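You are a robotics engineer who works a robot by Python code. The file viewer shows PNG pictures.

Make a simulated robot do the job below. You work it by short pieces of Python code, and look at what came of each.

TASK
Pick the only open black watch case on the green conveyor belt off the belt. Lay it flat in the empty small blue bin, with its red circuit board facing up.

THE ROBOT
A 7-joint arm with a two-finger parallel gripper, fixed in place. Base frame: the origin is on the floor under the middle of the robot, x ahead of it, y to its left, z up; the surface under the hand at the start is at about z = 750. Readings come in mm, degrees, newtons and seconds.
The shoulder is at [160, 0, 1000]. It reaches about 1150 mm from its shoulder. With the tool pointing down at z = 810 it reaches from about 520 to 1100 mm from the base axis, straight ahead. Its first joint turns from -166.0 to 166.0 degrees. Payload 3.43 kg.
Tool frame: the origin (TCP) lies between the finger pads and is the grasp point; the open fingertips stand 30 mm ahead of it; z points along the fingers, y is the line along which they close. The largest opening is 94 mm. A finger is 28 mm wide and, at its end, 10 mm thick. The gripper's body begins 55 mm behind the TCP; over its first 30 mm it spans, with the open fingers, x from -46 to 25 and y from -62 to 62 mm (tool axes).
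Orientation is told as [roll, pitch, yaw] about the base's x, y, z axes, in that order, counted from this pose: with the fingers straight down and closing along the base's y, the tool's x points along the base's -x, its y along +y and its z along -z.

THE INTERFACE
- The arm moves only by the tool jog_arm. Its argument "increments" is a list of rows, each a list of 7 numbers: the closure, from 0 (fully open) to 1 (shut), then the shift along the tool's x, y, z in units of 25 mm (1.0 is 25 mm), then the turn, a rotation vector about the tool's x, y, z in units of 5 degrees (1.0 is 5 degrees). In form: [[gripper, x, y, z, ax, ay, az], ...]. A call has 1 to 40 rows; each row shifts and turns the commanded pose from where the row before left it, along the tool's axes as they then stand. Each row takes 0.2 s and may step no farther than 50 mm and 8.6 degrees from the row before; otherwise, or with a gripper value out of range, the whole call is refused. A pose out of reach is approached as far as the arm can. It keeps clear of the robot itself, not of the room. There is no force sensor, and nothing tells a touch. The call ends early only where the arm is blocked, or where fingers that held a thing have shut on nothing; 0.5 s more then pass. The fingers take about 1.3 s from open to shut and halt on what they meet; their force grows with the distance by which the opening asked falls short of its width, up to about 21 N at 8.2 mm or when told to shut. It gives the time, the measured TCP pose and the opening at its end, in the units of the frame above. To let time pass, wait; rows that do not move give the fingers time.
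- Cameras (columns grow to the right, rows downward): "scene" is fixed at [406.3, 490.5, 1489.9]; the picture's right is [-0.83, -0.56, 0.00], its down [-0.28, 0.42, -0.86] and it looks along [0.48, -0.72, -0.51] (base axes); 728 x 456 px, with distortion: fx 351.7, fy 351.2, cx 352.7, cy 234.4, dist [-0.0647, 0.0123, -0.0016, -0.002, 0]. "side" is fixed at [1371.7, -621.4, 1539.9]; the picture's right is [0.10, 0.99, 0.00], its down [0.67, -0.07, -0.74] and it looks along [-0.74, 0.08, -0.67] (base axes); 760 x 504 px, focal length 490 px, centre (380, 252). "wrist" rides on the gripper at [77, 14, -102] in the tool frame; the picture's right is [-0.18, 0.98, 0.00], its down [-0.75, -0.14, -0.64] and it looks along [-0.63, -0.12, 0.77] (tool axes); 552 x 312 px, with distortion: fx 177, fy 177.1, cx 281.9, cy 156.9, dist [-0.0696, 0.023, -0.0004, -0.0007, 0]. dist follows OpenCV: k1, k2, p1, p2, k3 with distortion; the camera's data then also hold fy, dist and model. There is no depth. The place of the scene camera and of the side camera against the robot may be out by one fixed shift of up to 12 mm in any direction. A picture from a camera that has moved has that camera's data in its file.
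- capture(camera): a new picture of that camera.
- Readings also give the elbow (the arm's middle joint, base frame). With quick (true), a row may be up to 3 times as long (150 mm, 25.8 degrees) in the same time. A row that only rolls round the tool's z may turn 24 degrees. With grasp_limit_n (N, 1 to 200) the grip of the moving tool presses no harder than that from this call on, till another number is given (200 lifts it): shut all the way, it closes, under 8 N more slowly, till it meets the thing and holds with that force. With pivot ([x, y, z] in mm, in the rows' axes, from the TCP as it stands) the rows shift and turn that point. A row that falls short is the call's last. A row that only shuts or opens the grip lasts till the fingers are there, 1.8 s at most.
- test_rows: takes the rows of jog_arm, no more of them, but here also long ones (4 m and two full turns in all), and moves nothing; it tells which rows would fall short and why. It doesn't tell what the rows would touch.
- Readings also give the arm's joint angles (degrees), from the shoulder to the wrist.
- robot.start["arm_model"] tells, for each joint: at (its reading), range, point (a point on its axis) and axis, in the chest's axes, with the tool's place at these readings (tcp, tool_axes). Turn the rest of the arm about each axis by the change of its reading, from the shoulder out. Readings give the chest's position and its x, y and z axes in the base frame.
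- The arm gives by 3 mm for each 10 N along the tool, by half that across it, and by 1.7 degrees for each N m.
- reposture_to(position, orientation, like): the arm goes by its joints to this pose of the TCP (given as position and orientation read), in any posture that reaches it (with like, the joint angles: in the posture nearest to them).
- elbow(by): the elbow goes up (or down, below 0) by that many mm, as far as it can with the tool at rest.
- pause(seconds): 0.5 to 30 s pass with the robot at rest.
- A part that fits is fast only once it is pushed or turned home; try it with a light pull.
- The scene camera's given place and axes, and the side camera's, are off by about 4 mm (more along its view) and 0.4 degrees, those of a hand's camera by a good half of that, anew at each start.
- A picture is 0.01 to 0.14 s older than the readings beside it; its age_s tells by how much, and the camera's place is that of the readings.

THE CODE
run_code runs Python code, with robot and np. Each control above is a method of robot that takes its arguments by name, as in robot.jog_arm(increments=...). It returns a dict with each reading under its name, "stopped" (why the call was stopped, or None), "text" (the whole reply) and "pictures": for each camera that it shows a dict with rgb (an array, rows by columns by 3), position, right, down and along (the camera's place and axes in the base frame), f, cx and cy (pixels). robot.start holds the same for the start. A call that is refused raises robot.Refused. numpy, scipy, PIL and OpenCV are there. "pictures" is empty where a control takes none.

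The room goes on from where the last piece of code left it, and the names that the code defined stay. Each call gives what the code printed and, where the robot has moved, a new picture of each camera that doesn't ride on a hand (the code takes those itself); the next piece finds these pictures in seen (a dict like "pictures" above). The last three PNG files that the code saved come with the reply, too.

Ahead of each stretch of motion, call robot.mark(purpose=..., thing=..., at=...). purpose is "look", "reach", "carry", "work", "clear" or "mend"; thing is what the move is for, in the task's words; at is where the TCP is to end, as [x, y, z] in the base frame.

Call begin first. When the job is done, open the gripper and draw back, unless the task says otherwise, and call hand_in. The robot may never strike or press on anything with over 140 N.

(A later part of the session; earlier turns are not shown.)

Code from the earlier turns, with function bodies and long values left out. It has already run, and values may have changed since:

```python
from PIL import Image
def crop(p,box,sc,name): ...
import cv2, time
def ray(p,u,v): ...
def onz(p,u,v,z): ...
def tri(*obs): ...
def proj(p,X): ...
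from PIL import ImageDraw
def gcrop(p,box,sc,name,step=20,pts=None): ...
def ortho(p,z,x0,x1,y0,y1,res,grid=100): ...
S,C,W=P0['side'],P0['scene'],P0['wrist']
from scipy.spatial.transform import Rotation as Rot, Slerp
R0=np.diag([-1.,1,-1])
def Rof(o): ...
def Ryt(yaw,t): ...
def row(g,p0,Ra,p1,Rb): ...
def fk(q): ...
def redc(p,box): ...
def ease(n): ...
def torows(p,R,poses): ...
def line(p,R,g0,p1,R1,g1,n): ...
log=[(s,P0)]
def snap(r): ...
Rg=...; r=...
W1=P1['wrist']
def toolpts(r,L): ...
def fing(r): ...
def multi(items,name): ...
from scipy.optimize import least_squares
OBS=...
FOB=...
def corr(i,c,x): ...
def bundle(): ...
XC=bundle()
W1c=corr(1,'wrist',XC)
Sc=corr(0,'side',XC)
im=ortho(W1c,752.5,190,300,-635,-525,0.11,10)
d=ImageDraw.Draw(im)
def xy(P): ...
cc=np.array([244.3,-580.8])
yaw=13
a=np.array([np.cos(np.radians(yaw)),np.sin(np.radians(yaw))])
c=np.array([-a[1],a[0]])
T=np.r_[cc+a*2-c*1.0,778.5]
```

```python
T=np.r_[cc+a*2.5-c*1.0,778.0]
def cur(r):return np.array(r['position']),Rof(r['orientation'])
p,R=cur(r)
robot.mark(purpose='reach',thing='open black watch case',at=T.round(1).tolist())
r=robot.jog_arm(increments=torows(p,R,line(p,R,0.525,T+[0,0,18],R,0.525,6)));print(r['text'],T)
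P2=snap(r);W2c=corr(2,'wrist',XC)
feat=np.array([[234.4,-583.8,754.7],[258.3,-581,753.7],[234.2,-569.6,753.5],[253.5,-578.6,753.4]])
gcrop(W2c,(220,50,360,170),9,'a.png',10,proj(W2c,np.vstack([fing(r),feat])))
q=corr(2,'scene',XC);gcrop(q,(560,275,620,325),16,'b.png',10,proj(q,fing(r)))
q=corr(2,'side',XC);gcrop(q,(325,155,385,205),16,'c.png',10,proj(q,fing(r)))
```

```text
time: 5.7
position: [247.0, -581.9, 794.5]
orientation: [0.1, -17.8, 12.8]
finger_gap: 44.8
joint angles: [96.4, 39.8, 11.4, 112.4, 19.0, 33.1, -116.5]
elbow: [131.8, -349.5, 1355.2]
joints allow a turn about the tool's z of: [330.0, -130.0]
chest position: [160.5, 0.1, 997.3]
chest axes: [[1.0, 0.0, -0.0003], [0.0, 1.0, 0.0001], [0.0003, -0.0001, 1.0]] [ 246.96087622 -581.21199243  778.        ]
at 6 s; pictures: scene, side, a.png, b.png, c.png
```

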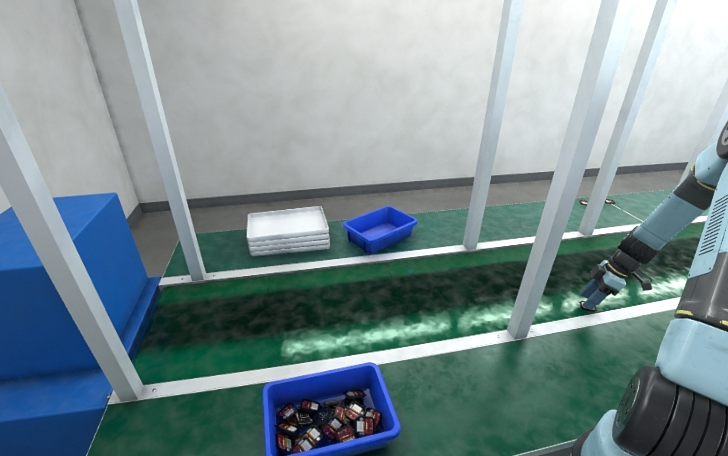

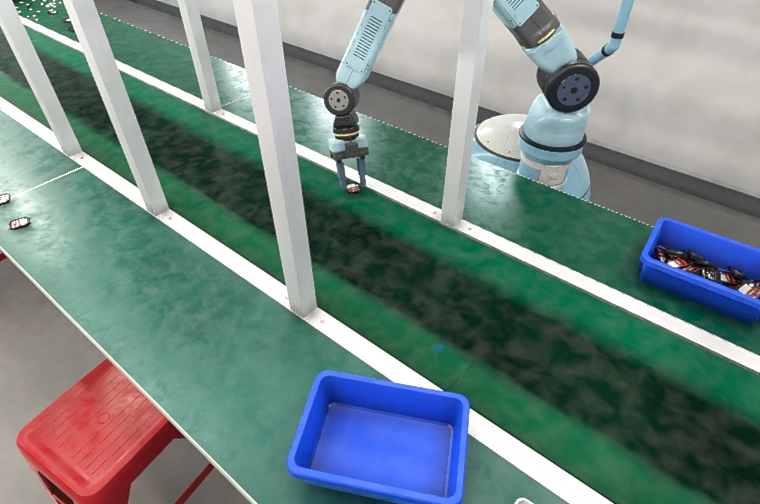

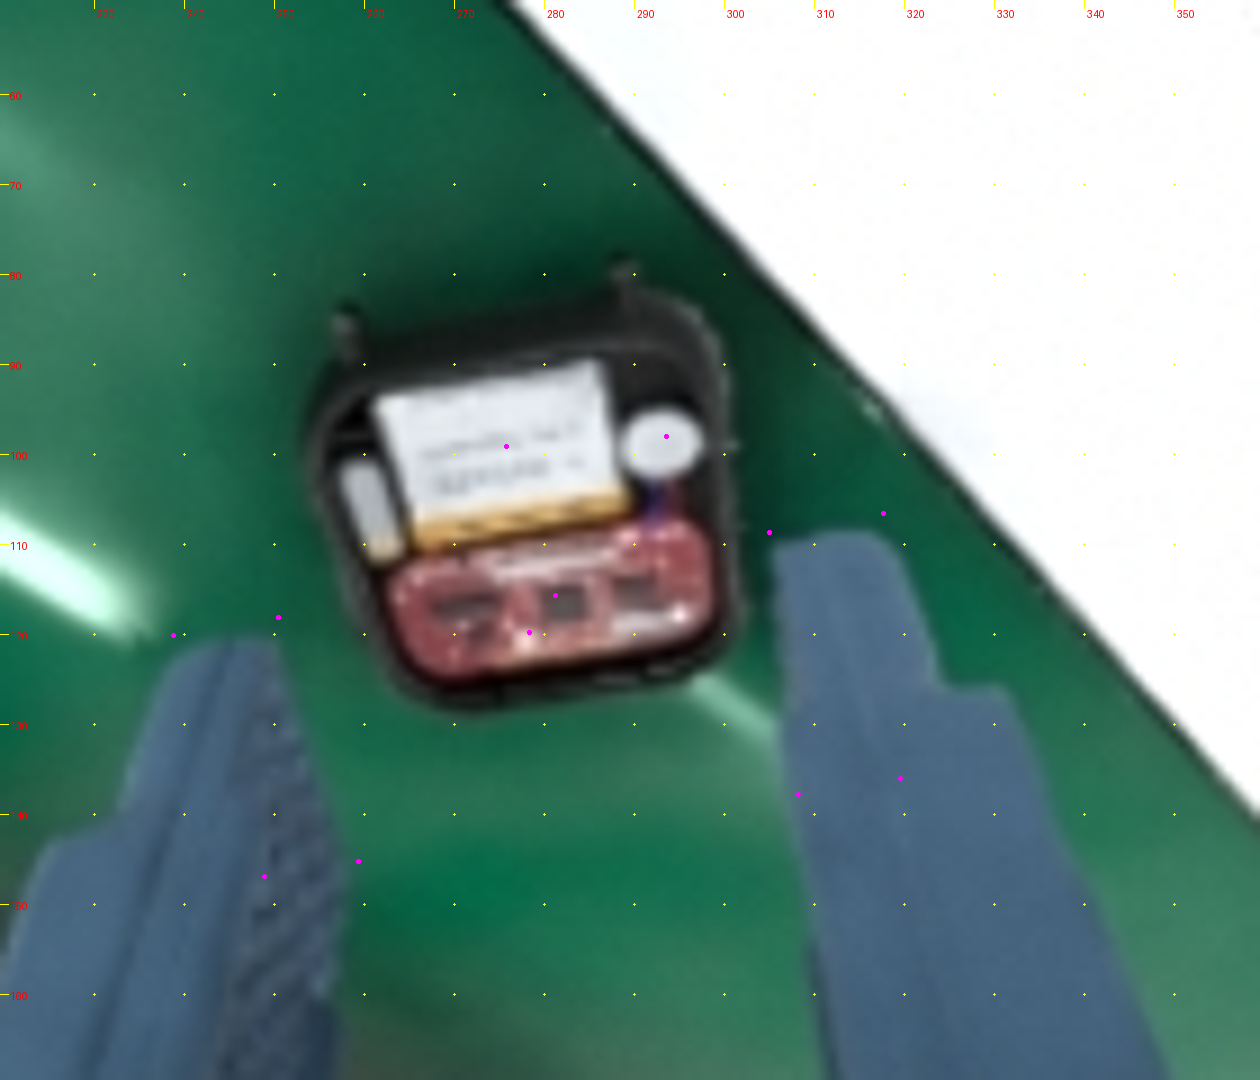

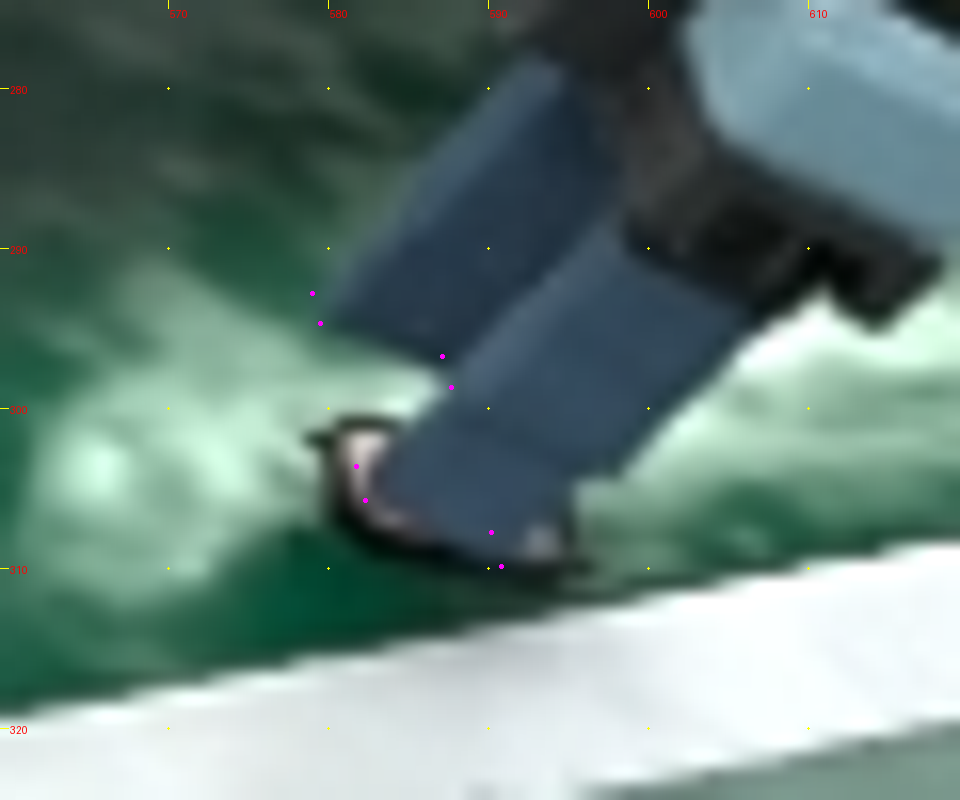

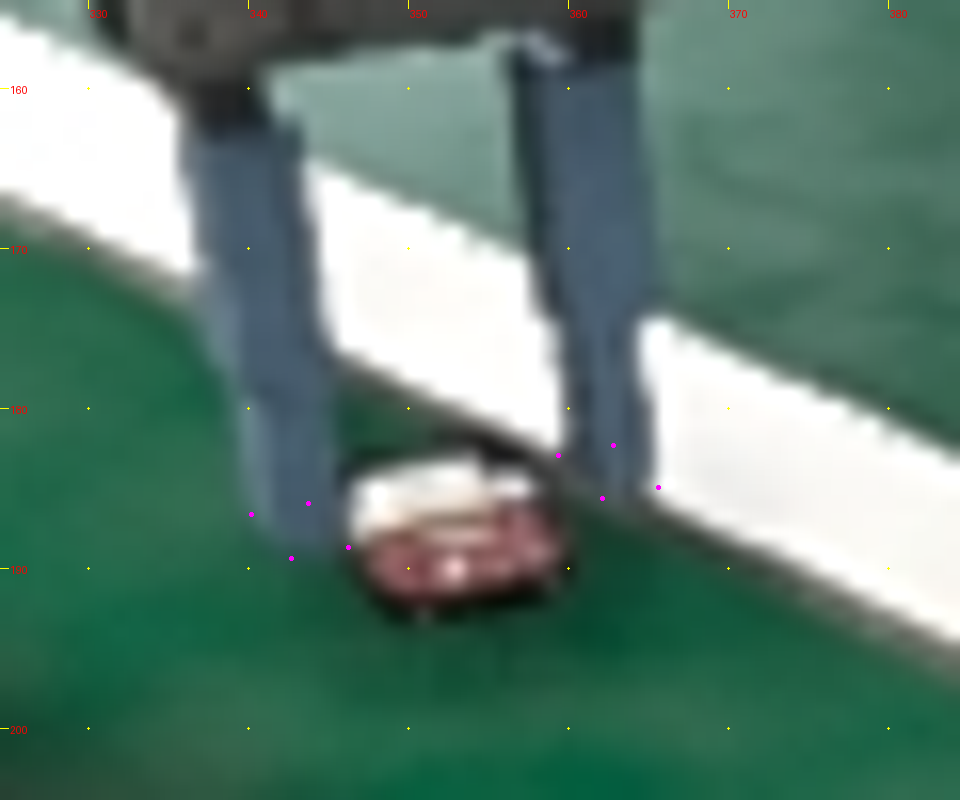

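```python
OBS+=[(2,'wrist','motor',293.0,98.9,.4),(2,'wrist','dot',278.0,120.7,.4),(2,'wrist','red',281.0,116.3,.6),(2,'wrist','bat',275.7,99.4,.7)]
FOB+=[(2,'wrist',(14,-1,0),249.6,119.7,.7),(2,'wrist',(-14,-1,0),258.6,146,.9),(2,'wrist',(14,1,0),305.0,109.7,.7)]
XC=bundle();W2c=corr(2,'wrist',XC)
im=ortho(W2c,752.5,190,300,-635,-525,0.11,10);d=ImageDraw.Draw(im)
F=fing(r);print(F.round(1))
for idx in([0,1,5,4],[2,3,7,6]): d.polygon([xy(q) for q in F[idx]],outline='magenta')
im.save('a.png')
# case wall height from its near face
top=onz(W2c,274.5,89.0,753.5);o,dv=ray(W2c,273.6,83.0);k=((top-o)[:2]@a)/(dv[:2]@a);print(top,o+k*dv)
```

```text
[-1.04 -1.55 -7.86 -1.13  0.21 -0.66 -0.   -0.04 -0.01  0.87 -0.6  -1.3
  0.15  0.25  0.2   0.91  2.26  2.25 -0.03 -0.09 -0.12  0.54] cost 27.83525797501181 69
bat [ 234.3 -583.8  754.9] [0.8 0.4 1.1]
dot [ 258.1 -581.2  754.4] [0.9 0.4 0.9]
motor [ 234.1 -570.   754.2] [0.8 0.4 1.1]
postA [ 412.7 -366.9  751.8] [2.3 1.9 1.9]
postB [ 382.8 -338.5  753.8] [1.9 2.  1.8]
red [ 253.5 -578.7  753.7] [0.7 0.4 0.8]
screw1 [ 376.1 -376.6  751.6] [1.2 1.  1.1]
screw2 [ 450.9 -301.9  751.7] [1.7 1.4 1.6]
spot [ 795.6 -447.7  743.2] [2.2 2.  2.4]
[[0.1, -0.4], [-0.7, 0.6], [-0.2, -0.3], [0.4, 0.0], [-0.2, -0.1], [0.2, 0.2], [0.1, -0.5], [0.8, 0.2], [-0.2, -0.3], [0.0, 0.2], [0.4, 0.0], [-0.0, 0.5], [-0.5, -0.2], [-0.4, 0.4], [0.1, -0.2], [0.2, 0.6], [-0.0, -0.0], [-0.0, 0.0], [-0.1, -0.1], [-0.2, 0.1], [0.1, 0.0], [-0.1, 0.1], [0.1, -0.2], [-0.1, -0.3], [0.5, -0.4], [0.2, -0.4], [0.0, -0.1], [-0.1, 0.2], [-0.6, 1.2], [-0.6, 1.3], [-1.2, 0.9], [1.0, -0.4], [0.2, 0.3], [0.4, -0.2], [0.2, 0.0], [0.7, -0.0], [-0.0, -0.0], [0.3, 0.1], [-0.1, 0.1], [0.5, 0.6], [-0.1, 0.2], [-0.1, 0.4], [-1.2, -0.2], [-0.1, -0.2], [0.0, -0.1], [-0.1, -1.6], [-0.0, -0.3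], [0.9, -1.1]]
[[ 238.  -560.9  761.7]
 [ 235.7 -551.2  761.7]
 [ 247.9 -604.6  761.6]
 [ 250.1 -614.4  761.6]
 [ 264.  -555.   770.3]
 [ 261.7 -545.3  770.3]
 [ 273.9 -598.7  770.2]
 [ 276.1 -608.5  770.2]]
[ 225.66411367 -584.77187948  753.5       ] [ 225.76632919 -585.21462353  745.9557638 ]
at 6 s; pictures: a.png
```

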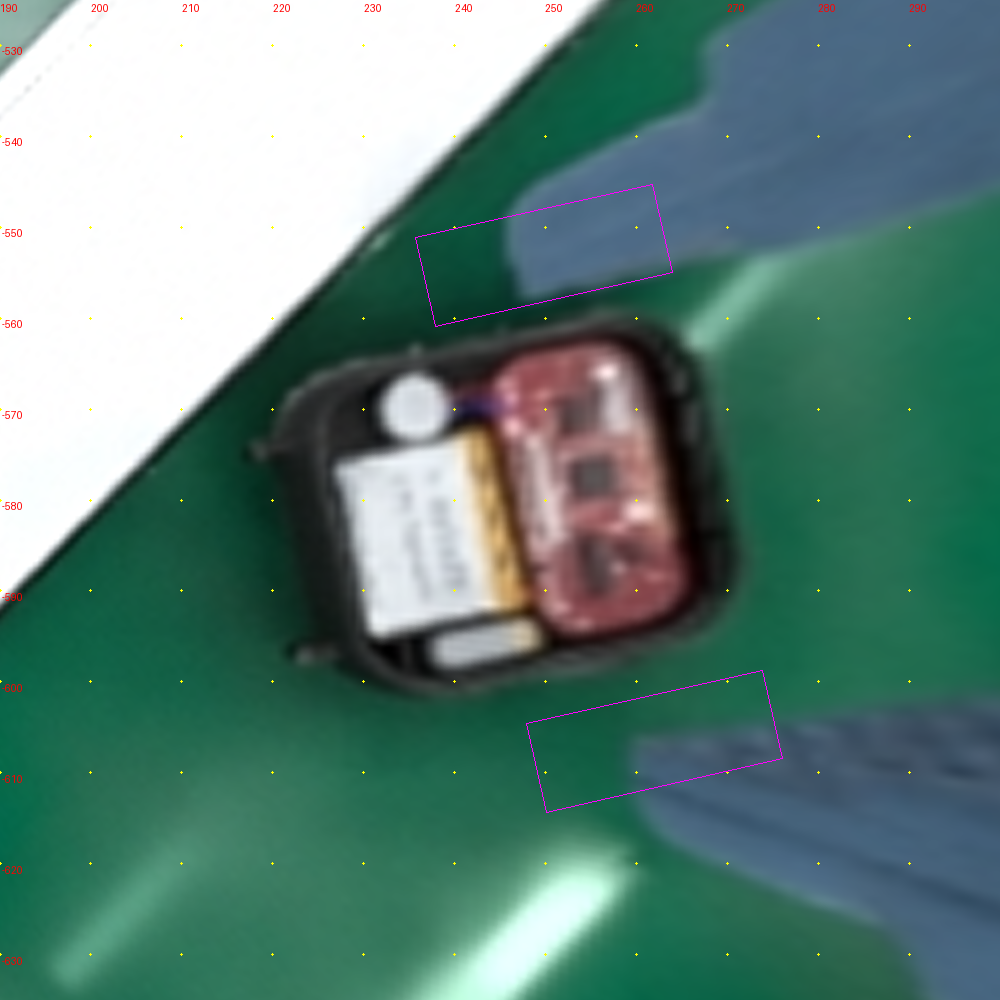

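```python
p,R=cur(r);T=np.array([246.6,-581.3,778.8])
robot.mark(purpose='reach',thing='open black watch case',at=T.tolist())
rows=torows(p,R,line(p,R,0.525,T,R,0.525,4))+[[0.525,0,0,0,0,0,0],[1,0,0,0,0,0,0]]
r=robot.jog_arm(increments=rows,grasp_limit_n=15);print(r['text'])
P3=snap(r);W3c=corr(3,'wrist',XC);rg=r
gcrop(W3c,(220,70,360,190),9,'a.png',10,proj(W3c,np.vstack([fing(r),feat])))
multi([(P3['scene'],(560,275,620,325),12,10),(P3['side'],(325,155,385,205),12,10)],'b.png')
```

```text
time: 7.8
position: [247.8, -582.1, 778.1]
orientation: [0.1, -18.1, 12.8]
finger_gap: 37.4
joint angles: [96.7, 41.4, 11.8, 112.2, 19.1, 31.8, -117.1]
elbow: [124.6, -358.9, 1348.6]
joints allow a turn about the tool's z of: [330.0, -130.0]
chest position: [160.5, 0.1, 997.3]
chest axes: [[1.0, 0.0, -0.0003], [0.0, 1.0, 0.0], [0.0003, 0.0, 1.0]]
at 8 s; pictures: scene, side, a.png, b.png
```

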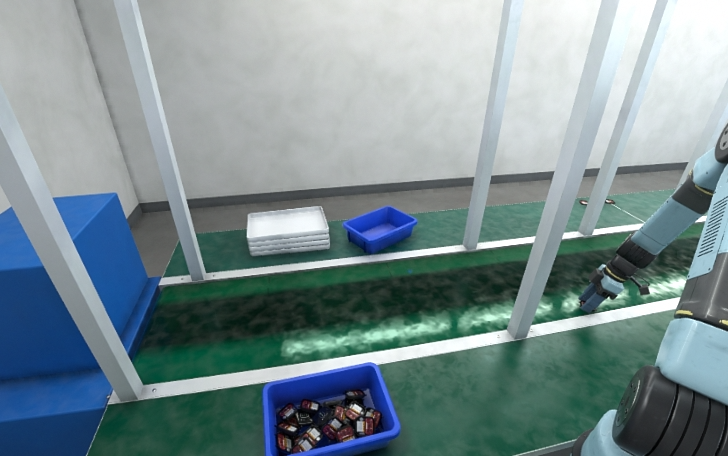

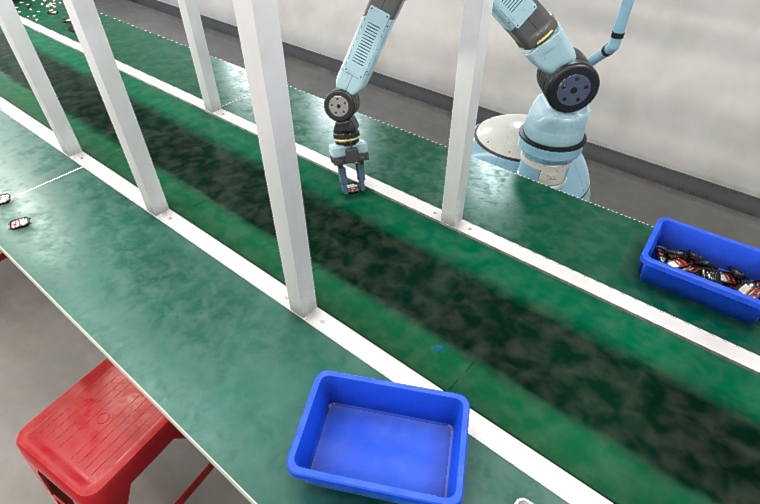

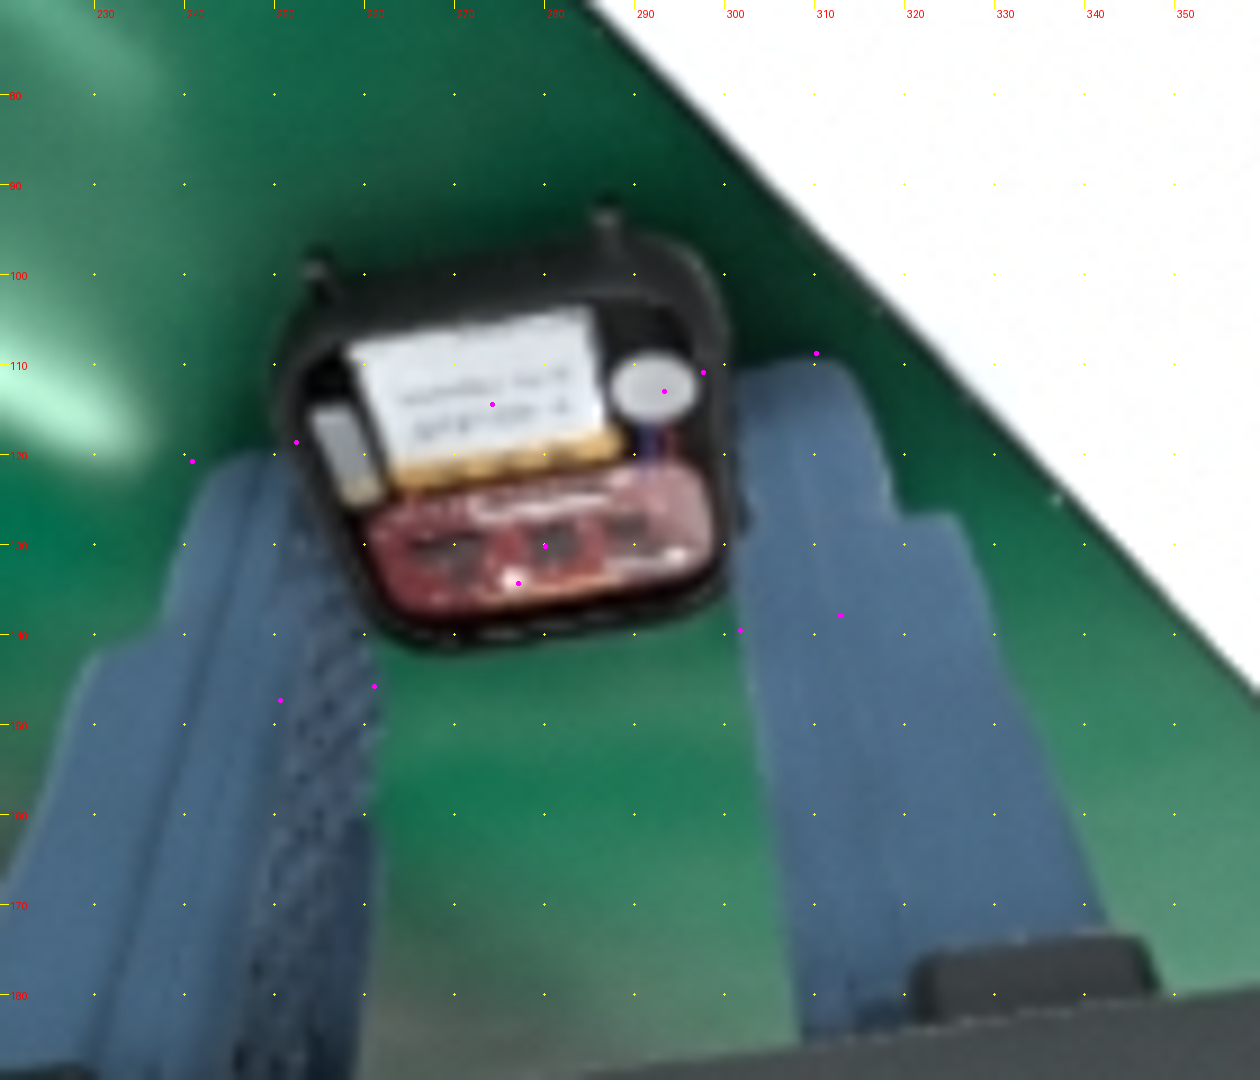

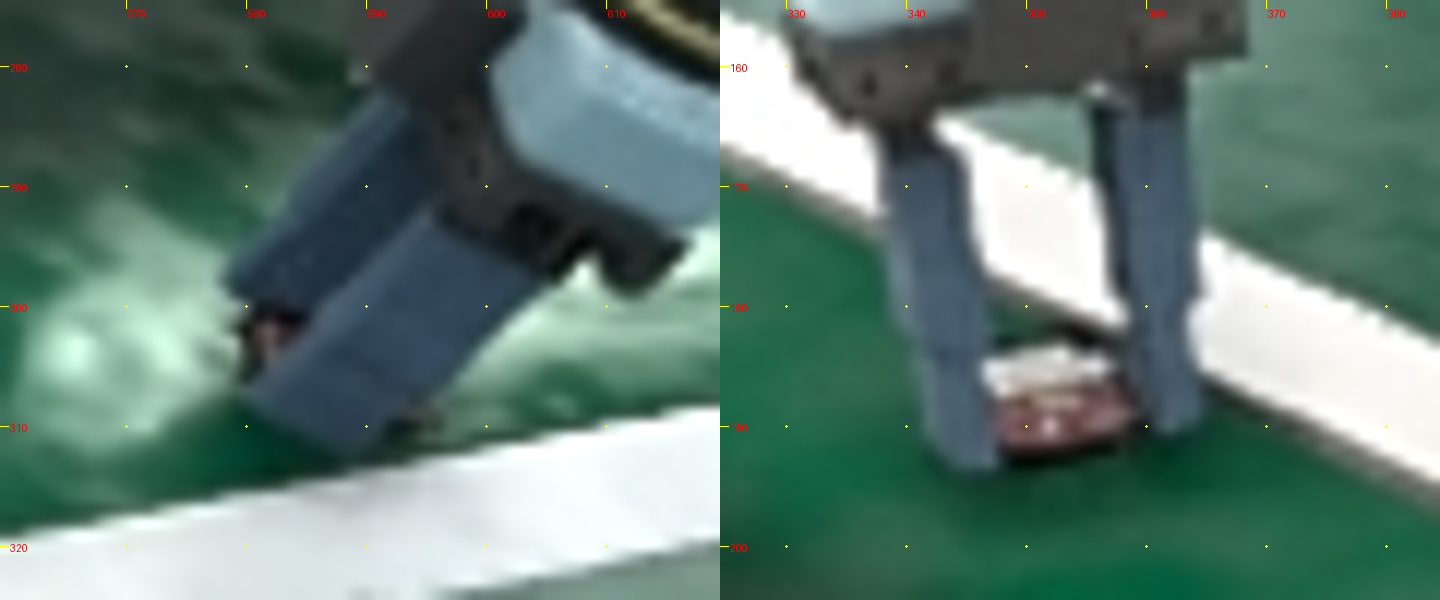

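```python
from scipy.interpolate import CubicSpline, PchipInterpolator
POST=np.array([413.5,-339.2]);POST2=np.array([670,-715.])
def dpost(P,c0=POST):
    q=(np.atleast_2d(P)[:,:2]-c0)@np.array([[1,1],[1,-1]])/2**.5
    return np.linalg.norm(np.maximum(np.abs(q)-21,0),axis=1)
def ik(q,p,R):
    q=np.array(q,float)
    for _ in range(30):
        def e(q):
            x,Rr,_=fk(q);return np.r_[p-x,Rot.from_matrix(R@Rr.T).as_rotvec()*300]
        e0=e(q)
        if np.linalg.norm(e0)<.1:break
        J=np.stack([(e0-e(q+np.eye(7)[i]*.01))/.01 for i in range(7)],1)
        q+=J.T@np.linalg.solve(J@J.T+.02*np.eye(6),e0)
    return q
HAND=np.array([[x,y,z] for x in(-46,30) for y in(-64,0,64) for z in(-55,-110)]+[[x,y,35] for x in(-18,40) for y in(-32,32)]+[[115,y,-110] for y in(-10,40)])
def spline(way,n,ramp=.18):
    way=np.array(way,float);sL=np.r_[0,np.cumsum(np.linalg.norm(np.diff(way[:,:3],axis=0),axis=1))]
    f=CubicSpline(sL,way[:,:3],bc_type='natural');g=PchipInterpolator(sL,way[:,3:])
    t=(np.arange(n)+.5)/n;v=np.sin(np.clip(np.minimum(t,1-t)/ramp,0,1)*np.pi/2);u=np.cumsum(v)/v.sum()*sL[-1]
    return [(1,f(x),Ryt(*g(x))) for x in u]
def check(poses,q):
    for g,p,R in poses:
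        q=ik(q,p,R);_,_,J=fk(q);t=np.linspace(0,1,30)[:,None]
        print(p.round(),q.round(),'hand %d wrist %d fore %d upper %d'%(dpost(p+HAND@R.T).min(),dpost(J[5]+(J[6]-J[5])*t).min(),dpost(J[3]+(J[5]-J[3])*t).min(),dpost(J[1]+(J[3]-J[1])*t).min()))
way=[[248,-582,815,12.8,18],[244,-555,890,9,18],[240,-430,1020,-6,18],[272,-295,1102,-21,18],[335,-232,1120,-29,18],[425,-178,1112,-32,18],[570,-205,1065,-32,18],[800,-385,965,-32,18],[985,-535,890,-32,18]]
poses=spline(way,36);check(poses,r['joint angles'])
p,R=cur(r);rows=torows(p,R,poses);print(np.linalg.norm(np.array(rows)[:,1:4],axis=1).max()*25)
print(robot.test_rows(increments=rows)['text'])
Sc=corr(0,'side',XC);Cc=corr(0,'scene',XC)
pp=[[*(POST+dd),z] for z in range(750,1700,50) for dd in([28.5,0],[-28.5,0],[0,28.5],[0,-28.5])]
gcrop(Sc,(400,0,660,250),3,'a.png',20,proj(Sc,pp));gcrop(Cc,(480,0,728,350),3,'b.png',20,proj(Cc,pp))
print('wall',onz(Sc,600,165,0),onz(Sc,750,217,0))
```

```text
[ 248. -581.  820.] [  96.   37.   11.  113.   19.   35. -116.] hand 209 wrist 302 fore 246 upper 252
[ 247. -576.  835.] [  97.   35.   11.  113.   19.   36. -115.] hand 206 wrist 299 fore 243 upper 252
[ 246. -569.  858.] [  97.   33.   11.  114.   20.   38. -114.] hand 201 wrist 294 fore 239 upper 252
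[ 244. -557.  887.] [  97.   29.   11.  116.   20.   39. -112.] hand 193 wrist 286 fore 235 upper 255
[ 242. -538.  919.] [  97.   24.   11.  118.   21.   41. -110.] hand 179 wrist 273 fore 229 upper 263
[ 241. -512.  950.] [  97.   19.   10.  121.   22.   42. -107.] hand 160 wrist 254 fore 223 upper 277
[ 240. -481.  980.] [  97.   13.   10.  125.   23.   43. -104.] hand 140 wrist 233 fore 218 upper 299
[ 240. -447. 1008.] [  97.    7.   10.  129.   24.   45. -100.] hand 121 wrist 212 fore 213 upper 328
[ 241. -411. 1034.] [ 97.   1.   9. 132.  25.  47. -96.] hand 108 wrist 195 fore 208 upper 363
[ 244. -374. 1058.] [ 97.  -6.   9. 135.  25.  49. -91.] hand 102 wrist 182 fore 202 upper 400
[ 252. -338. 1080.] [ 96. -13.  10. 137.  25.  51. -85.] hand 99 wrist 172 fore 193 upper 400
[ 267. -303. 1098.] [ 96. -19.  12. 139.  25.  54. -78.] hand 95 wrist 164 fore 185 upper 400
[ 291. -272. 1111.] [ 96. -24.  16. 141.  26.  55. -70.] hand 85 wrist 155 fore 177 upper 400
[ 322. -243. 1119.] [ 95. -29.  21. 141.  28.  56. -62.] hand 73 wrist 151 fore 172 upper 400
[ 356. -216. 1121.] [ 94. -32.  26. 142.  30.  57. -55.] hand 64 wrist 148 fore 168 upper 400
[ 392. -192. 1118.] [ 94. -34.  32. 142.  33.  56. -48.] hand 58 wrist 150 fore 168 upper 400
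[ 430. -177. 1111.] [ 94. -34.  39. 141.  35.  54. -43.] hand 64 wrist 155 fore 170 upper 400
[ 470. -174. 1100.] [ 96. -31.  47. 139.  37.  51. -38.] hand 80 wrist 158 fore 169 upper 400
[ 510. -181. 1087.] [100. -27.  56. 136.  36.  47. -34.] hand 99 wrist 162 fore 167 upper 400
[ 550. -196. 1073.] [108. -22.  69. 132.  34.  42. -29.] hand 105 wrist 168 fore 169 upper 400
[ 588. -214. 1058.] [122. -18.  85. 129.  31.  38. -25.] hand 114 wrist 176 fore 176 upper 400
[ 623. -236. 1043.] [139. -18. 102. 125.  32.  37. -25.] hand 124 wrist 186 fore 186 upper 390
[ 656. -259. 1029.] [150. -23. 112. 120.  37.  38. -28.] hand 139 wrist 195 fore 195 upper 374
[ 687. -284. 1015.] [158. -27. 118. 116.  41.  39. -32.] hand 160 wrist 210 fore 205 upper 357
[ 718. -310. 1002.] [165. -31. 122. 111.  44.  40. -34.] hand 176 wrist 229 fore 215 upper 341
[ 747. -337.  988.] [170. -36. 125. 105.  46.  42. -35.] hand 190 wrist 252 fore 226 upper 325
[ 777. -364.  975.] [174. -40. 127.  99.  48.  44. -35.] hand 211 wrist 280 fore 237 upper 310
[ 807. -391.  962.] [178. -44. 129.  93.  50.  46. -35.] hand 237 wrist 310 fore 247 upper 295
[ 837. -417.  949.] [182. -48. 130.  86.  50.  48. -34.] hand 267 wrist 343 fore 255 upper 279
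[ 868. -443.  936.] [185. -53. 131.  78.  51.  51. -32.] hand 300 wrist 377 fore 261 upper 263
[ 899. -468.  924.] [188. -58. 132.  70.  51.  54. -29.] hand 334 wrist 413 fore 262 upper 247
[ 927. -490.  913.] [192. -62. 132.  61.  51.  57. -26.] hand 366 wrist 446 fore 257 upper 229
[ 951. -509.  903.] [195. -66. 132.  52.  51.  59. -22.] hand 394 wrist 474 fore 245 upper 211
[ 970. -523.  896.] [198. -70. 132.  44.  51.  62. -19.] hand 416 wrist 496 fore 229 upper 194
[ 981. -532.  892.] [200. -73. 132.  37.  51.  64. -16.] hand 429 wrist 509 fore 214 upper 180
[ 985. -535.  890.] [201. -74. 132.  34.  51.  65. -15.] hand 434 wrist 514 fore 208 upper 174
44.77263218703777
every row is in reach
wall [-920.2940413   895.46162661    0.        ] [-375.68124856 1436.91126427    0.        ]
at 8 s; pictures: scene, side, a.png, b.png
```

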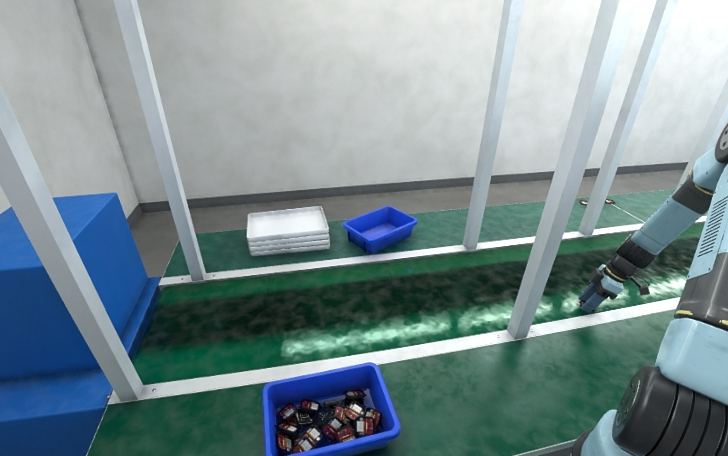

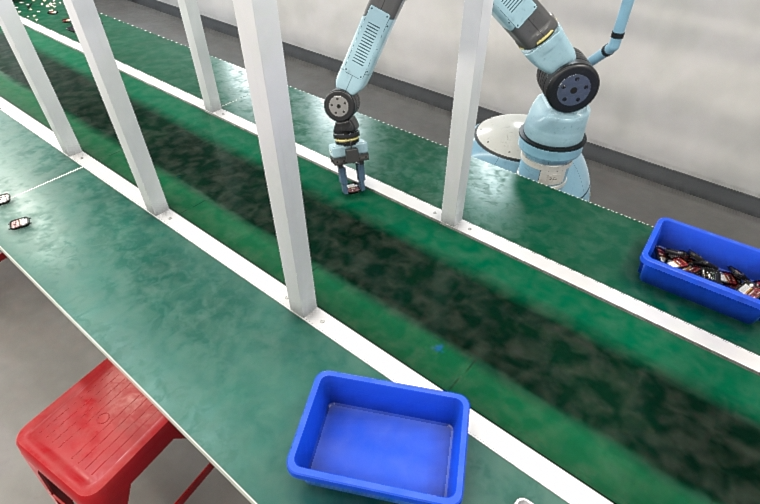

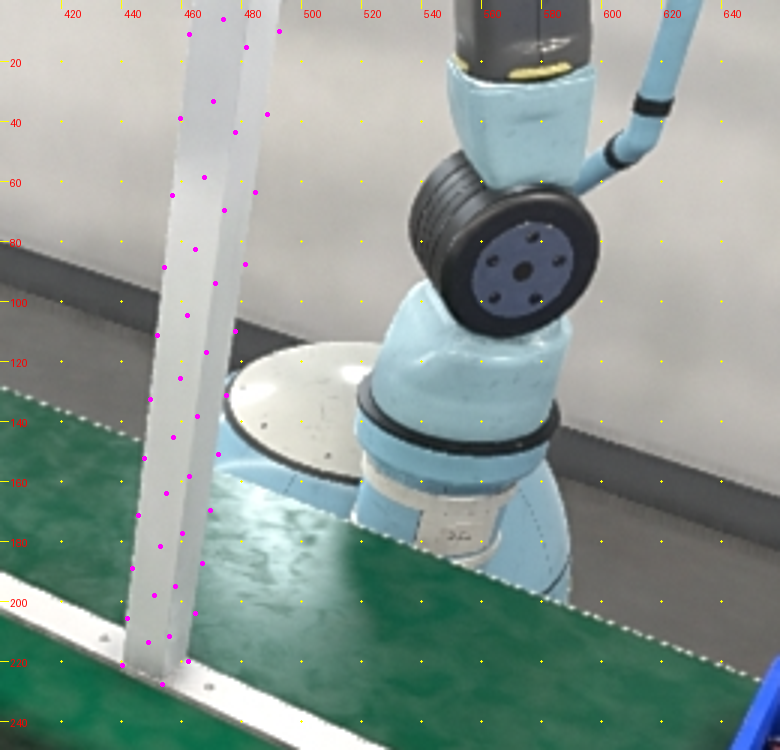

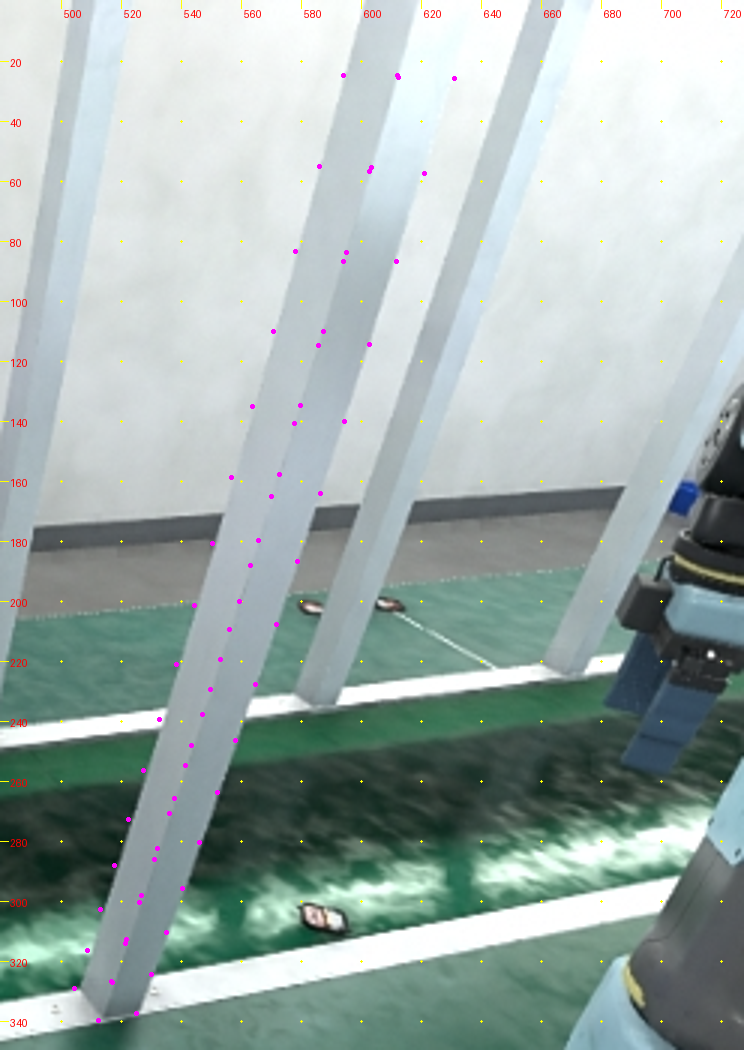

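```python
multi([(log[i][1]['side'],(540,0,660,120),4,20) for i in (0,1,3)],'a.png')
way1=[[247.8,-582.1,778.1,12.8,18],[247.8,-580,815,12.8,18],[244,-552,895,9,18],[238,-430,1020,-8,18],[246,-292,1105,-28,18]]
poses1=spline(way1,15,.3);check(poses1,r['joint angles'])
q=np.array(r['joint angles'])
for g,pp_,R_ in poses1:q=ik(q,pp_,R_)
qA=q
B=np.array([160+305*np.cos(np.radians(-29)),305*np.sin(np.radians(-29)),1110]);RB=Ryt(-31,18)
qB=ik([27,-20,0,142,0,40,0],B,RB);print('B',B,qB.round(1))
for t in np.linspace(0,1,11):
    q=qA+(qB-qA)*t;x,R_,J=fk(q);tt=np.linspace(0,1,30)[:,None]
    print(x.round(),Rot.from_matrix(R_@R0).as_euler('xyz',degrees=True).round(),int(dpost(x+HAND@R_.T).min()),int(dpost(J[5]+(J[6]-J[5])*tt).min()),J[3].round())
way2=[[*B,-31,18],[600,-255,1050,-31,18],[800,-395,968,-32,18],[985,-535,890,-32,18]]
poses2=spline(way2,20,.25);check(poses2,qB)
```

```text
[ 248. -582.  785.] [  97.   41.   12.  112.   19.   32. -117.] hand 211 wrist 303 fore 253 upper 254
[ 248. -581.  804.] [  97.   39.   12.  112.   19.   34. -116.] hand 210 wrist 302 fore 249 upper 253
[ 247. -577.  834.] [  97.   36.   11.  113.   19.   36. -115.] hand 207 wrist 299 fore 243 upper 252
[ 246. -565.  869.] [  97.   31.   11.  115.   20.   39. -113.] hand 199 wrist 291 fore 238 upper 253
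[ 243. -547.  904.] [  97.   27.   11.  117.   20.   40. -111.] hand 186 wrist 279 fore 232 upper 259
[ 241. -524.  935.] [  97.   22.   11.  120.   22.   42. -109.] hand 170 wrist 263 fore 226 upper 270
[ 239. -498.  964.] [  97.   16.   10.  123.   23.   43. -106.] hand 151 wrist 244 fore 221 upper 286
[ 238. -468.  991.] [  97.   11.   10.  127.   24.   44. -102.] hand 133 wrist 226 fore 217 upper 310
[ 238. -437. 1015.] [ 97.   5.   9. 130.  24.  45. -98.] hand 117 wrist 208 fore 213 upper 339
[ 239. -405. 1037.] [ 97.  -1.   9. 133.  25.  46. -93.] hand 106 wrist 194 fore 209 upper 370
[ 240. -372. 1058.] [ 97.  -7.   9. 136.  25.  48. -88.] hand 102 wrist 184 fore 204 upper 400
[ 242. -340. 1077.] [ 97. -13.  10. 138.  25.  50. -82.] hand 105 wrist 181 fore 201 upper 400
[ 244. -315. 1092.] [ 98. -18.  10. 140.  25.  52. -77.] hand 109 wrist 182 fore 203 upper 400
[ 246. -298. 1102.] [ 98. -21.  11. 140.  24.  54. -74.] hand 114 wrist 185 fore 206 upper 400
[ 246. -292. 1105.] [ 98. -22.  11. 141.  24.  54. -73.] hand 116 wrist 186 fore 208 upper 400
B [ 426.75901068 -147.86693418 1110.        ] [ 28.9 -24.9   0.3 142.1  -0.9  44.8   2.9]
[ 246. -292. 1105.] [ -0. -18. -28.] 116 186 [ 189.  145. 1476.]
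[ 268. -283. 1104.] [  0. -17. -28.] 101 168 [ 171.  150. 1476.]
[ 288. -273. 1104.] [  0. -16. -29.] 87 152 [ 152.  152. 1475.]
[ 309. -261. 1104.] [  0. -15. -29.] 77 142 [ 132.  152. 1474.]
[ 328. -249. 1104.] [  0. -15. -29.] 63 136 [ 113.  150. 1474.]
[ 347. -235. 1105.] [ -0. -15. -30.] 54 133 [  93.  145. 1473.]
[ 364. -220. 1105.] [ -1. -15. -30.] 52 133 [  74.  137. 1472.]
[ 381. -204. 1106.] [ -1. -15. -30.] 52 139 [  56.  127. 1471.]
[ 398. -186. 1107.] [ -1. -16. -30.] 58 150 [  39.  114. 1470.]
[ 413. -168. 1109.] [ -0. -17. -31.] 73 166 [  24.  100. 1469.]
[ 427. -148. 1110.] [ -0. -18. -31.] 93 184 [  11.   83. 1469.]
[ 432. -151. 1108.] [ 29. -24.   0. 142.  -1.  44.   3.] hand 90 wrist 180 fore 194 upper 399
[ 449. -161. 1103.] [ 29. -21.   0. 141.  -1.  42.   3.] hand 83 wrist 169 fore 182 upper 399
[ 474. -176. 1094.] [ 29. -16.  -0. 139.  -1.  40.   3.] hand 81 wrist 156 fore 165 upper 399
[ 506. -196. 1083.] [ 29. -11.  -0. 136.  -1.  37.   2.] hand 84 wrist 146 fore 151 upper 399
[ 541. -218. 1071.] [ 29.  -5.  -0. 132.  -1.  35.   2.] hand 80 wrist 144 fore 144 upper 399
[ 576. -240. 1059.] [ 29.   0.  -1. 128.  -1.  33.   2.] hand 87 wrist 149 fore 142 upper 357
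[ 611. -262. 1046.] [ 29.   6.  -1. 124.  -0.  32.   1.] hand 97 wrist 157 fore 141 upper 316
[ 646. -285. 1032.] [ 30.  11.  -1. 120.  -0.  32.   1.] hand 120 wrist 171 fore 139 upper 277
[ 680. -309. 1019.] [ 30.  16.  -1. 115.   0.  32.   1.] hand 145 wrist 193 fore 138 upper 242
[ 714. -332. 1005.] [ 30.  21.  -1. 109.   0.  32.   0.] hand 160 wrist 220 fore 136 upper 211
[ 747. -356.  990.] [ 30.  26.  -1. 103.   0.  33.   0.] hand 183 wrist 250 fore 135 upper 184
[ 781. -381.  976.] [31. 30. -1. 97.  1. 34. -0.] hand 212 wrist 283 fore 133 upper 161
[ 814. -405.  962.] [31. 35. -1. 91.  1. 36. -0.] hand 243 wrist 318 fore 132 upper 143
[ 847. -430.  948.] [32. 40. -1. 83.  1. 39. -1.] hand 277 wrist 354 fore 130 upper 132
[ 880. -455.  934.] [32. 46. -1. 75.  1. 41. -1.] hand 313 wrist 391 fore 128 upper 128
[ 912. -480.  920.] [32. 51. -1. 66.  1. 45. -1.] hand 350 wrist 429 fore 131 upper 126
[ 942. -502.  908.] [33. 57. -1. 56.  1. 49. -1.] hand 383 wrist 463 fore 134 upper 124
[ 965. -520.  898.] [33. 62. -1. 46.  1. 54. -1.] hand 410 wrist 490 fore 138 upper 123
[ 980. -531.  892.] [33. 67. -1. 38.  1. 58. -1.] hand 428 wrist 508 fore 141 upper 122
[ 985. -535.  890.] [33. 69. -1. 34.  1. 59. -1.] hand 434 wrist 514 fore 142 upper 122
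at 8 s; pictures: a.png
```

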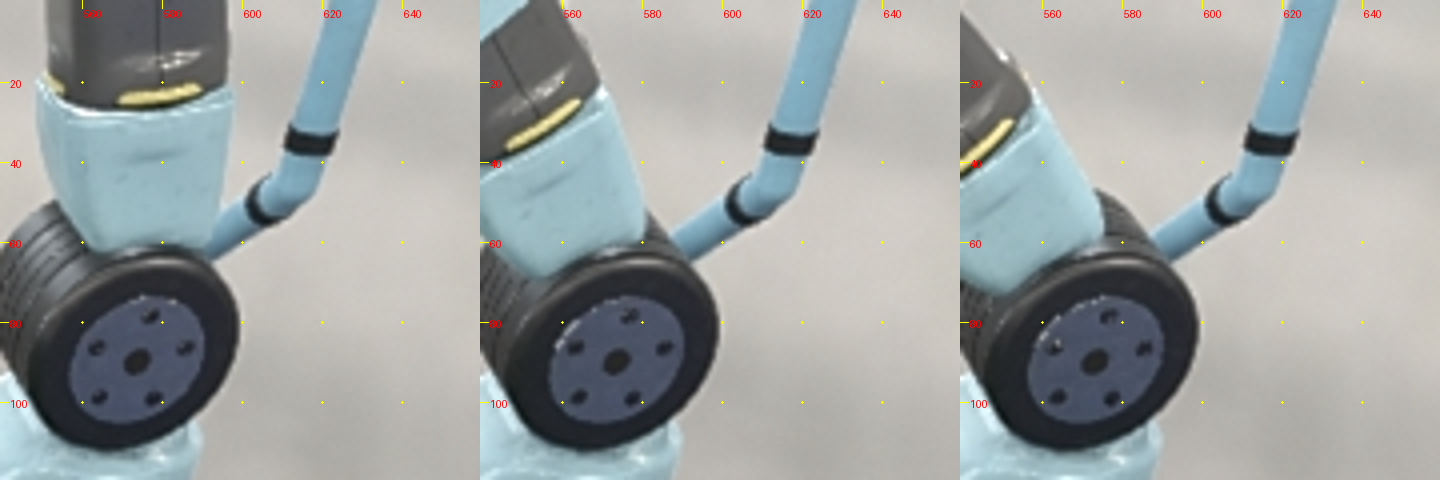

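```python
p,R=cur(r);rows=torows(p,R,poses1);tr=robot.test_rows(increments=rows)['text'];print(tr)
if 'every row' in tr:
    robot.mark(purpose='carry',thing='open black watch case',at=[246,-292,1105])
    r=robot.jog_arm(increments=rows);print(r['text'])
    P4=snap(r);multi([(P3['wrist'],(230,80,340,170),7,10),(P4['wrist'],(230,80,340,170),7,10)],'a.png')
    qA=np.array(r['joint angles'])
    for t in np.linspace(0,1,11):
        q=qA+(qB-qA)*t;x,R_,J=fk(q)
        print(x.round(),Rot.from_matrix(R_@R0).as_euler('xyz',degrees=True).round(),int(dpost(x+HAND@R_.T).min()),int(dpost(J[5]+(J[6]-J[5])*tt).min()))
```

```text
every row is in reach
time: 9.8
position: [241.5, -518.1, 940.9]
orientation: [-0.2, -17.8, 4.5]
finger_gap: 0.1
joint angles: [97.2, 20.2, 10.8, 121.0, 21.6, 41.4, -108.1]
elbow: [142.8, -208.5, 1452.2]
joints allow a turn about the tool's z of: [320.0, -140.0]
chest position: [160.5, 0.1, 997.3]
chest axes: [[1.0, 0.0, -0.0003], [0.0, 1.0, 0.0001], [0.0003, -0.0001, 1.0]]
stopped in row 7: the held thing left the tool; the commanded pose is now the measured one
[ 241. -517.  942.] [ -0. -18.   5.] 164 258
[ 285. -490.  967.] [  1. -15.   1.] 110 203
[ 325. -457.  990.] [  1. -13.  -2.] 57 148
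[ 359. -421. 1012.] [  1. -12.  -5.] 5 94
[ 386. -382. 1033.] [ -0. -11.  -8.] 0 43
[ 408. -341. 1051.] [ -1. -11. -12.] 0 3
[ 423. -300. 1067.] [ -2. -11. -15.] 0 25
[ 432. -259. 1081.] [ -2. -12. -19.] 4 65
[ 435. -219. 1093.] [ -2. -14. -23.] 31 107
[ 433. -182. 1103.] [ -2. -16. -27.] 61 147
[ 427. -148. 1110.] [ -0. -18. -31.] 93 184
at 10 s; pictures: scene, side, a.png
```

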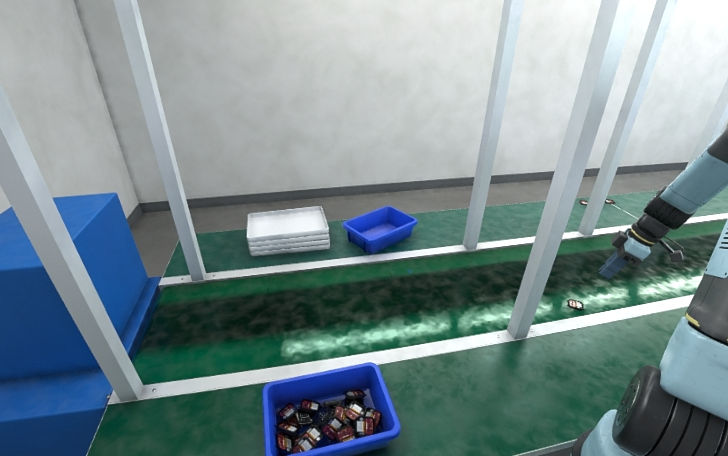

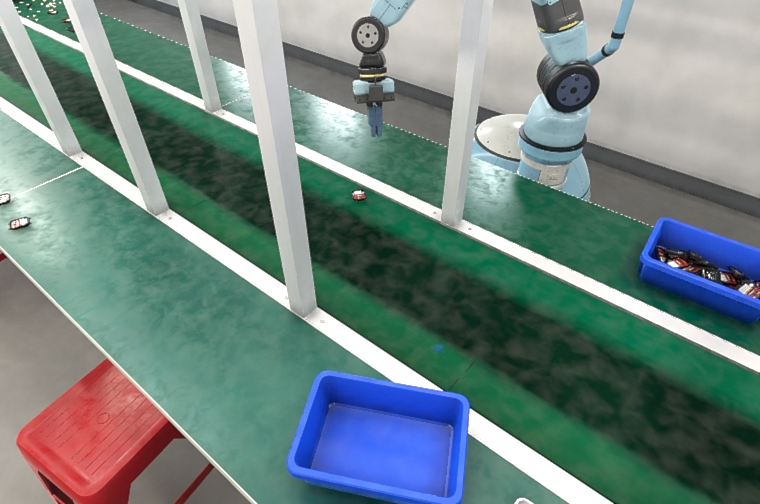

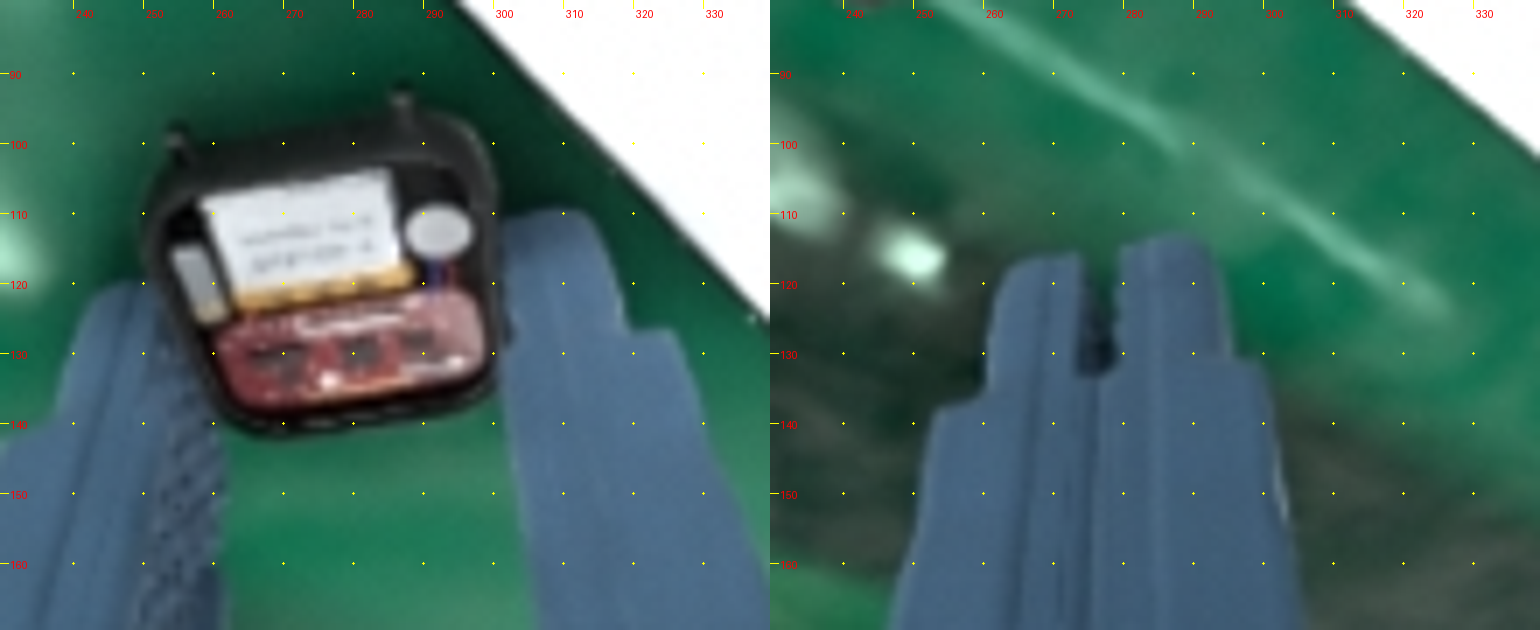

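```python
def samp(p,Wp):
    uv=proj(p,Wp.reshape(-1,3)).reshape(*Wp.shape[:2],2).astype('f4')
    return cv2.remap(p['rgb'],uv[...,0],uv[...,1],cv2.INTER_CUBIC).astype('f4')
def sweep(pa,pb,c0,la,lb,zs,sg=1.5):
    e1=np.array([1,1.])/2**.5;e2=np.array([1,-1.])/2**.5
    A,Bq=np.meshgrid(np.arange(-la,la,2.),np.arange(-lb,lb,2.));XY=c0+A[...,None]*e1+Bq[...,None]*e2;out=[]
    for z in zs:
        Wp=np.dstack([XY,np.full(A.shape,z)]);f=[]
        for p_ in(pa,pb):
            g=np.log(samp(p_,Wp).mean(2)+10);g=cv2.GaussianBlur(g,(0,0),sg)-cv2.GaussianBlur(g,(0,0),6);f.append((g-g.mean())/g.std())
        out.append((f[0]*f[1]).mean())
    k=int(np.argmax(out));return zs[k],round(float(out[k]),2)
zs=np.arange(734,756,.5);Wc=[corr(i,'wrist',XC) for i in range(5)]
for c0 in([330,-690],[420,-620],[520,-530],[650,-400],[800,-250]):
    print(c0,'S-C',sweep(Sc,Cc,np.array(c0),50,60,zs),'S-W1',sweep(Sc,Wc[1],np.array(c0),50,60,zs),'S-W4',sweep(Sc,Wc[4],np.array(c0),50,60,zs),'W1-W4',sweep(Wc[1],Wc[4],np.array(c0),50,60,zs),'W1-W3',sweep(Wc[1],Wc[3],np.array(c0),50,60,zs))
for c0 in([260,-400],[300,-330],[220,-440]):
    print('table',c0,'W1-W4',sweep(Wc[1],Wc[4],np.array(c0),50,40,zs),'W1-W3',sweep(Wc[1],Wc[3],np.array(c0),50,40,zs),'W1-W2',sweep(Wc[1],Wc[2],np.array(c0),50,40,zs))
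gcrop(Wc[4],(0,0,552,312),3,'a.png');gcrop(Wc[3],(0,0,552,312),3,'b.png')
ims=[ortho(corr(4,c_,XC),754,220,340,-630,-510,0.22,20) for c_ in('side','scene','wrist')]
im=Image.new('RGB',(546*3,546))
for i,a_ in enumerate(ims): im.paste(a_,(546*i,0))
im.save('c.png')
```

```text
[330, -690] S-C (np.float64(745.5), 0.26) S-W1 (np.float64(746.5), 0.2) S-W4 (np.float64(745.5), 0.2) W1-W4 (np.float64(737.0), 0.89) W1-W3 (np.float64(746.0), 0.12)
[420, -620] S-C (np.float64(746.5), 0.2) S-W1 (np.float64(745.5), 0.48) S-W4 (np.float64(747.5), 0.12) W1-W4 (np.float64(734.0), 0.02) W1-W3 (np.float64(745.0), 0.12)
[520, -530] S-C (np.float64(745.0), 0.88) S-W1 (np.float64(745.5), 0.83) S-W4 (np.float64(755.5), -0.02) W1-W4 (np.float64(755.5), 0.11) W1-W3 (np.float64(755.5), 0.09)
[650, -400] S-C (np.float64(744.0), 0.95) S-W1 (np.float64(751.5), 0.14) S-W4 (np.float64(744.5), 0.83) W1-W4 (np.float64(734.0), 0.03) W1-W3 (np.float64(755.5), 0.11)
[800, -250] S-C (np.float64(743.5), 0.95) S-W1 (np.float64(746.0), 0.16) S-W4 (np.float64(749.5), 0.15) W1-W4 (np.float64(739.0), 0.01) W1-W3 (np.float64(747.0), 0.14)
table [260, -400] W1-W4 (np.float64(743.0), 0.02) W1-W3 (np.float64(752.0), 0.41) W1-W2 (np.float64(753.0), 0.42)
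table [300, -330] W1-W4 (np.float64(755.5), 0.12) W1-W3 (np.float64(747.5), 0.7) W1-W2 (np.float64(748.0), 0.83)
table [220, -440] W1-W4 (np.float64(755.5), -0.13) W1-W3 (np.float64(755.5), 0.28) W1-W2 (np.float64(755.5), 0.04)
at 10 s; pictures: a.png, b.png, c.png
```

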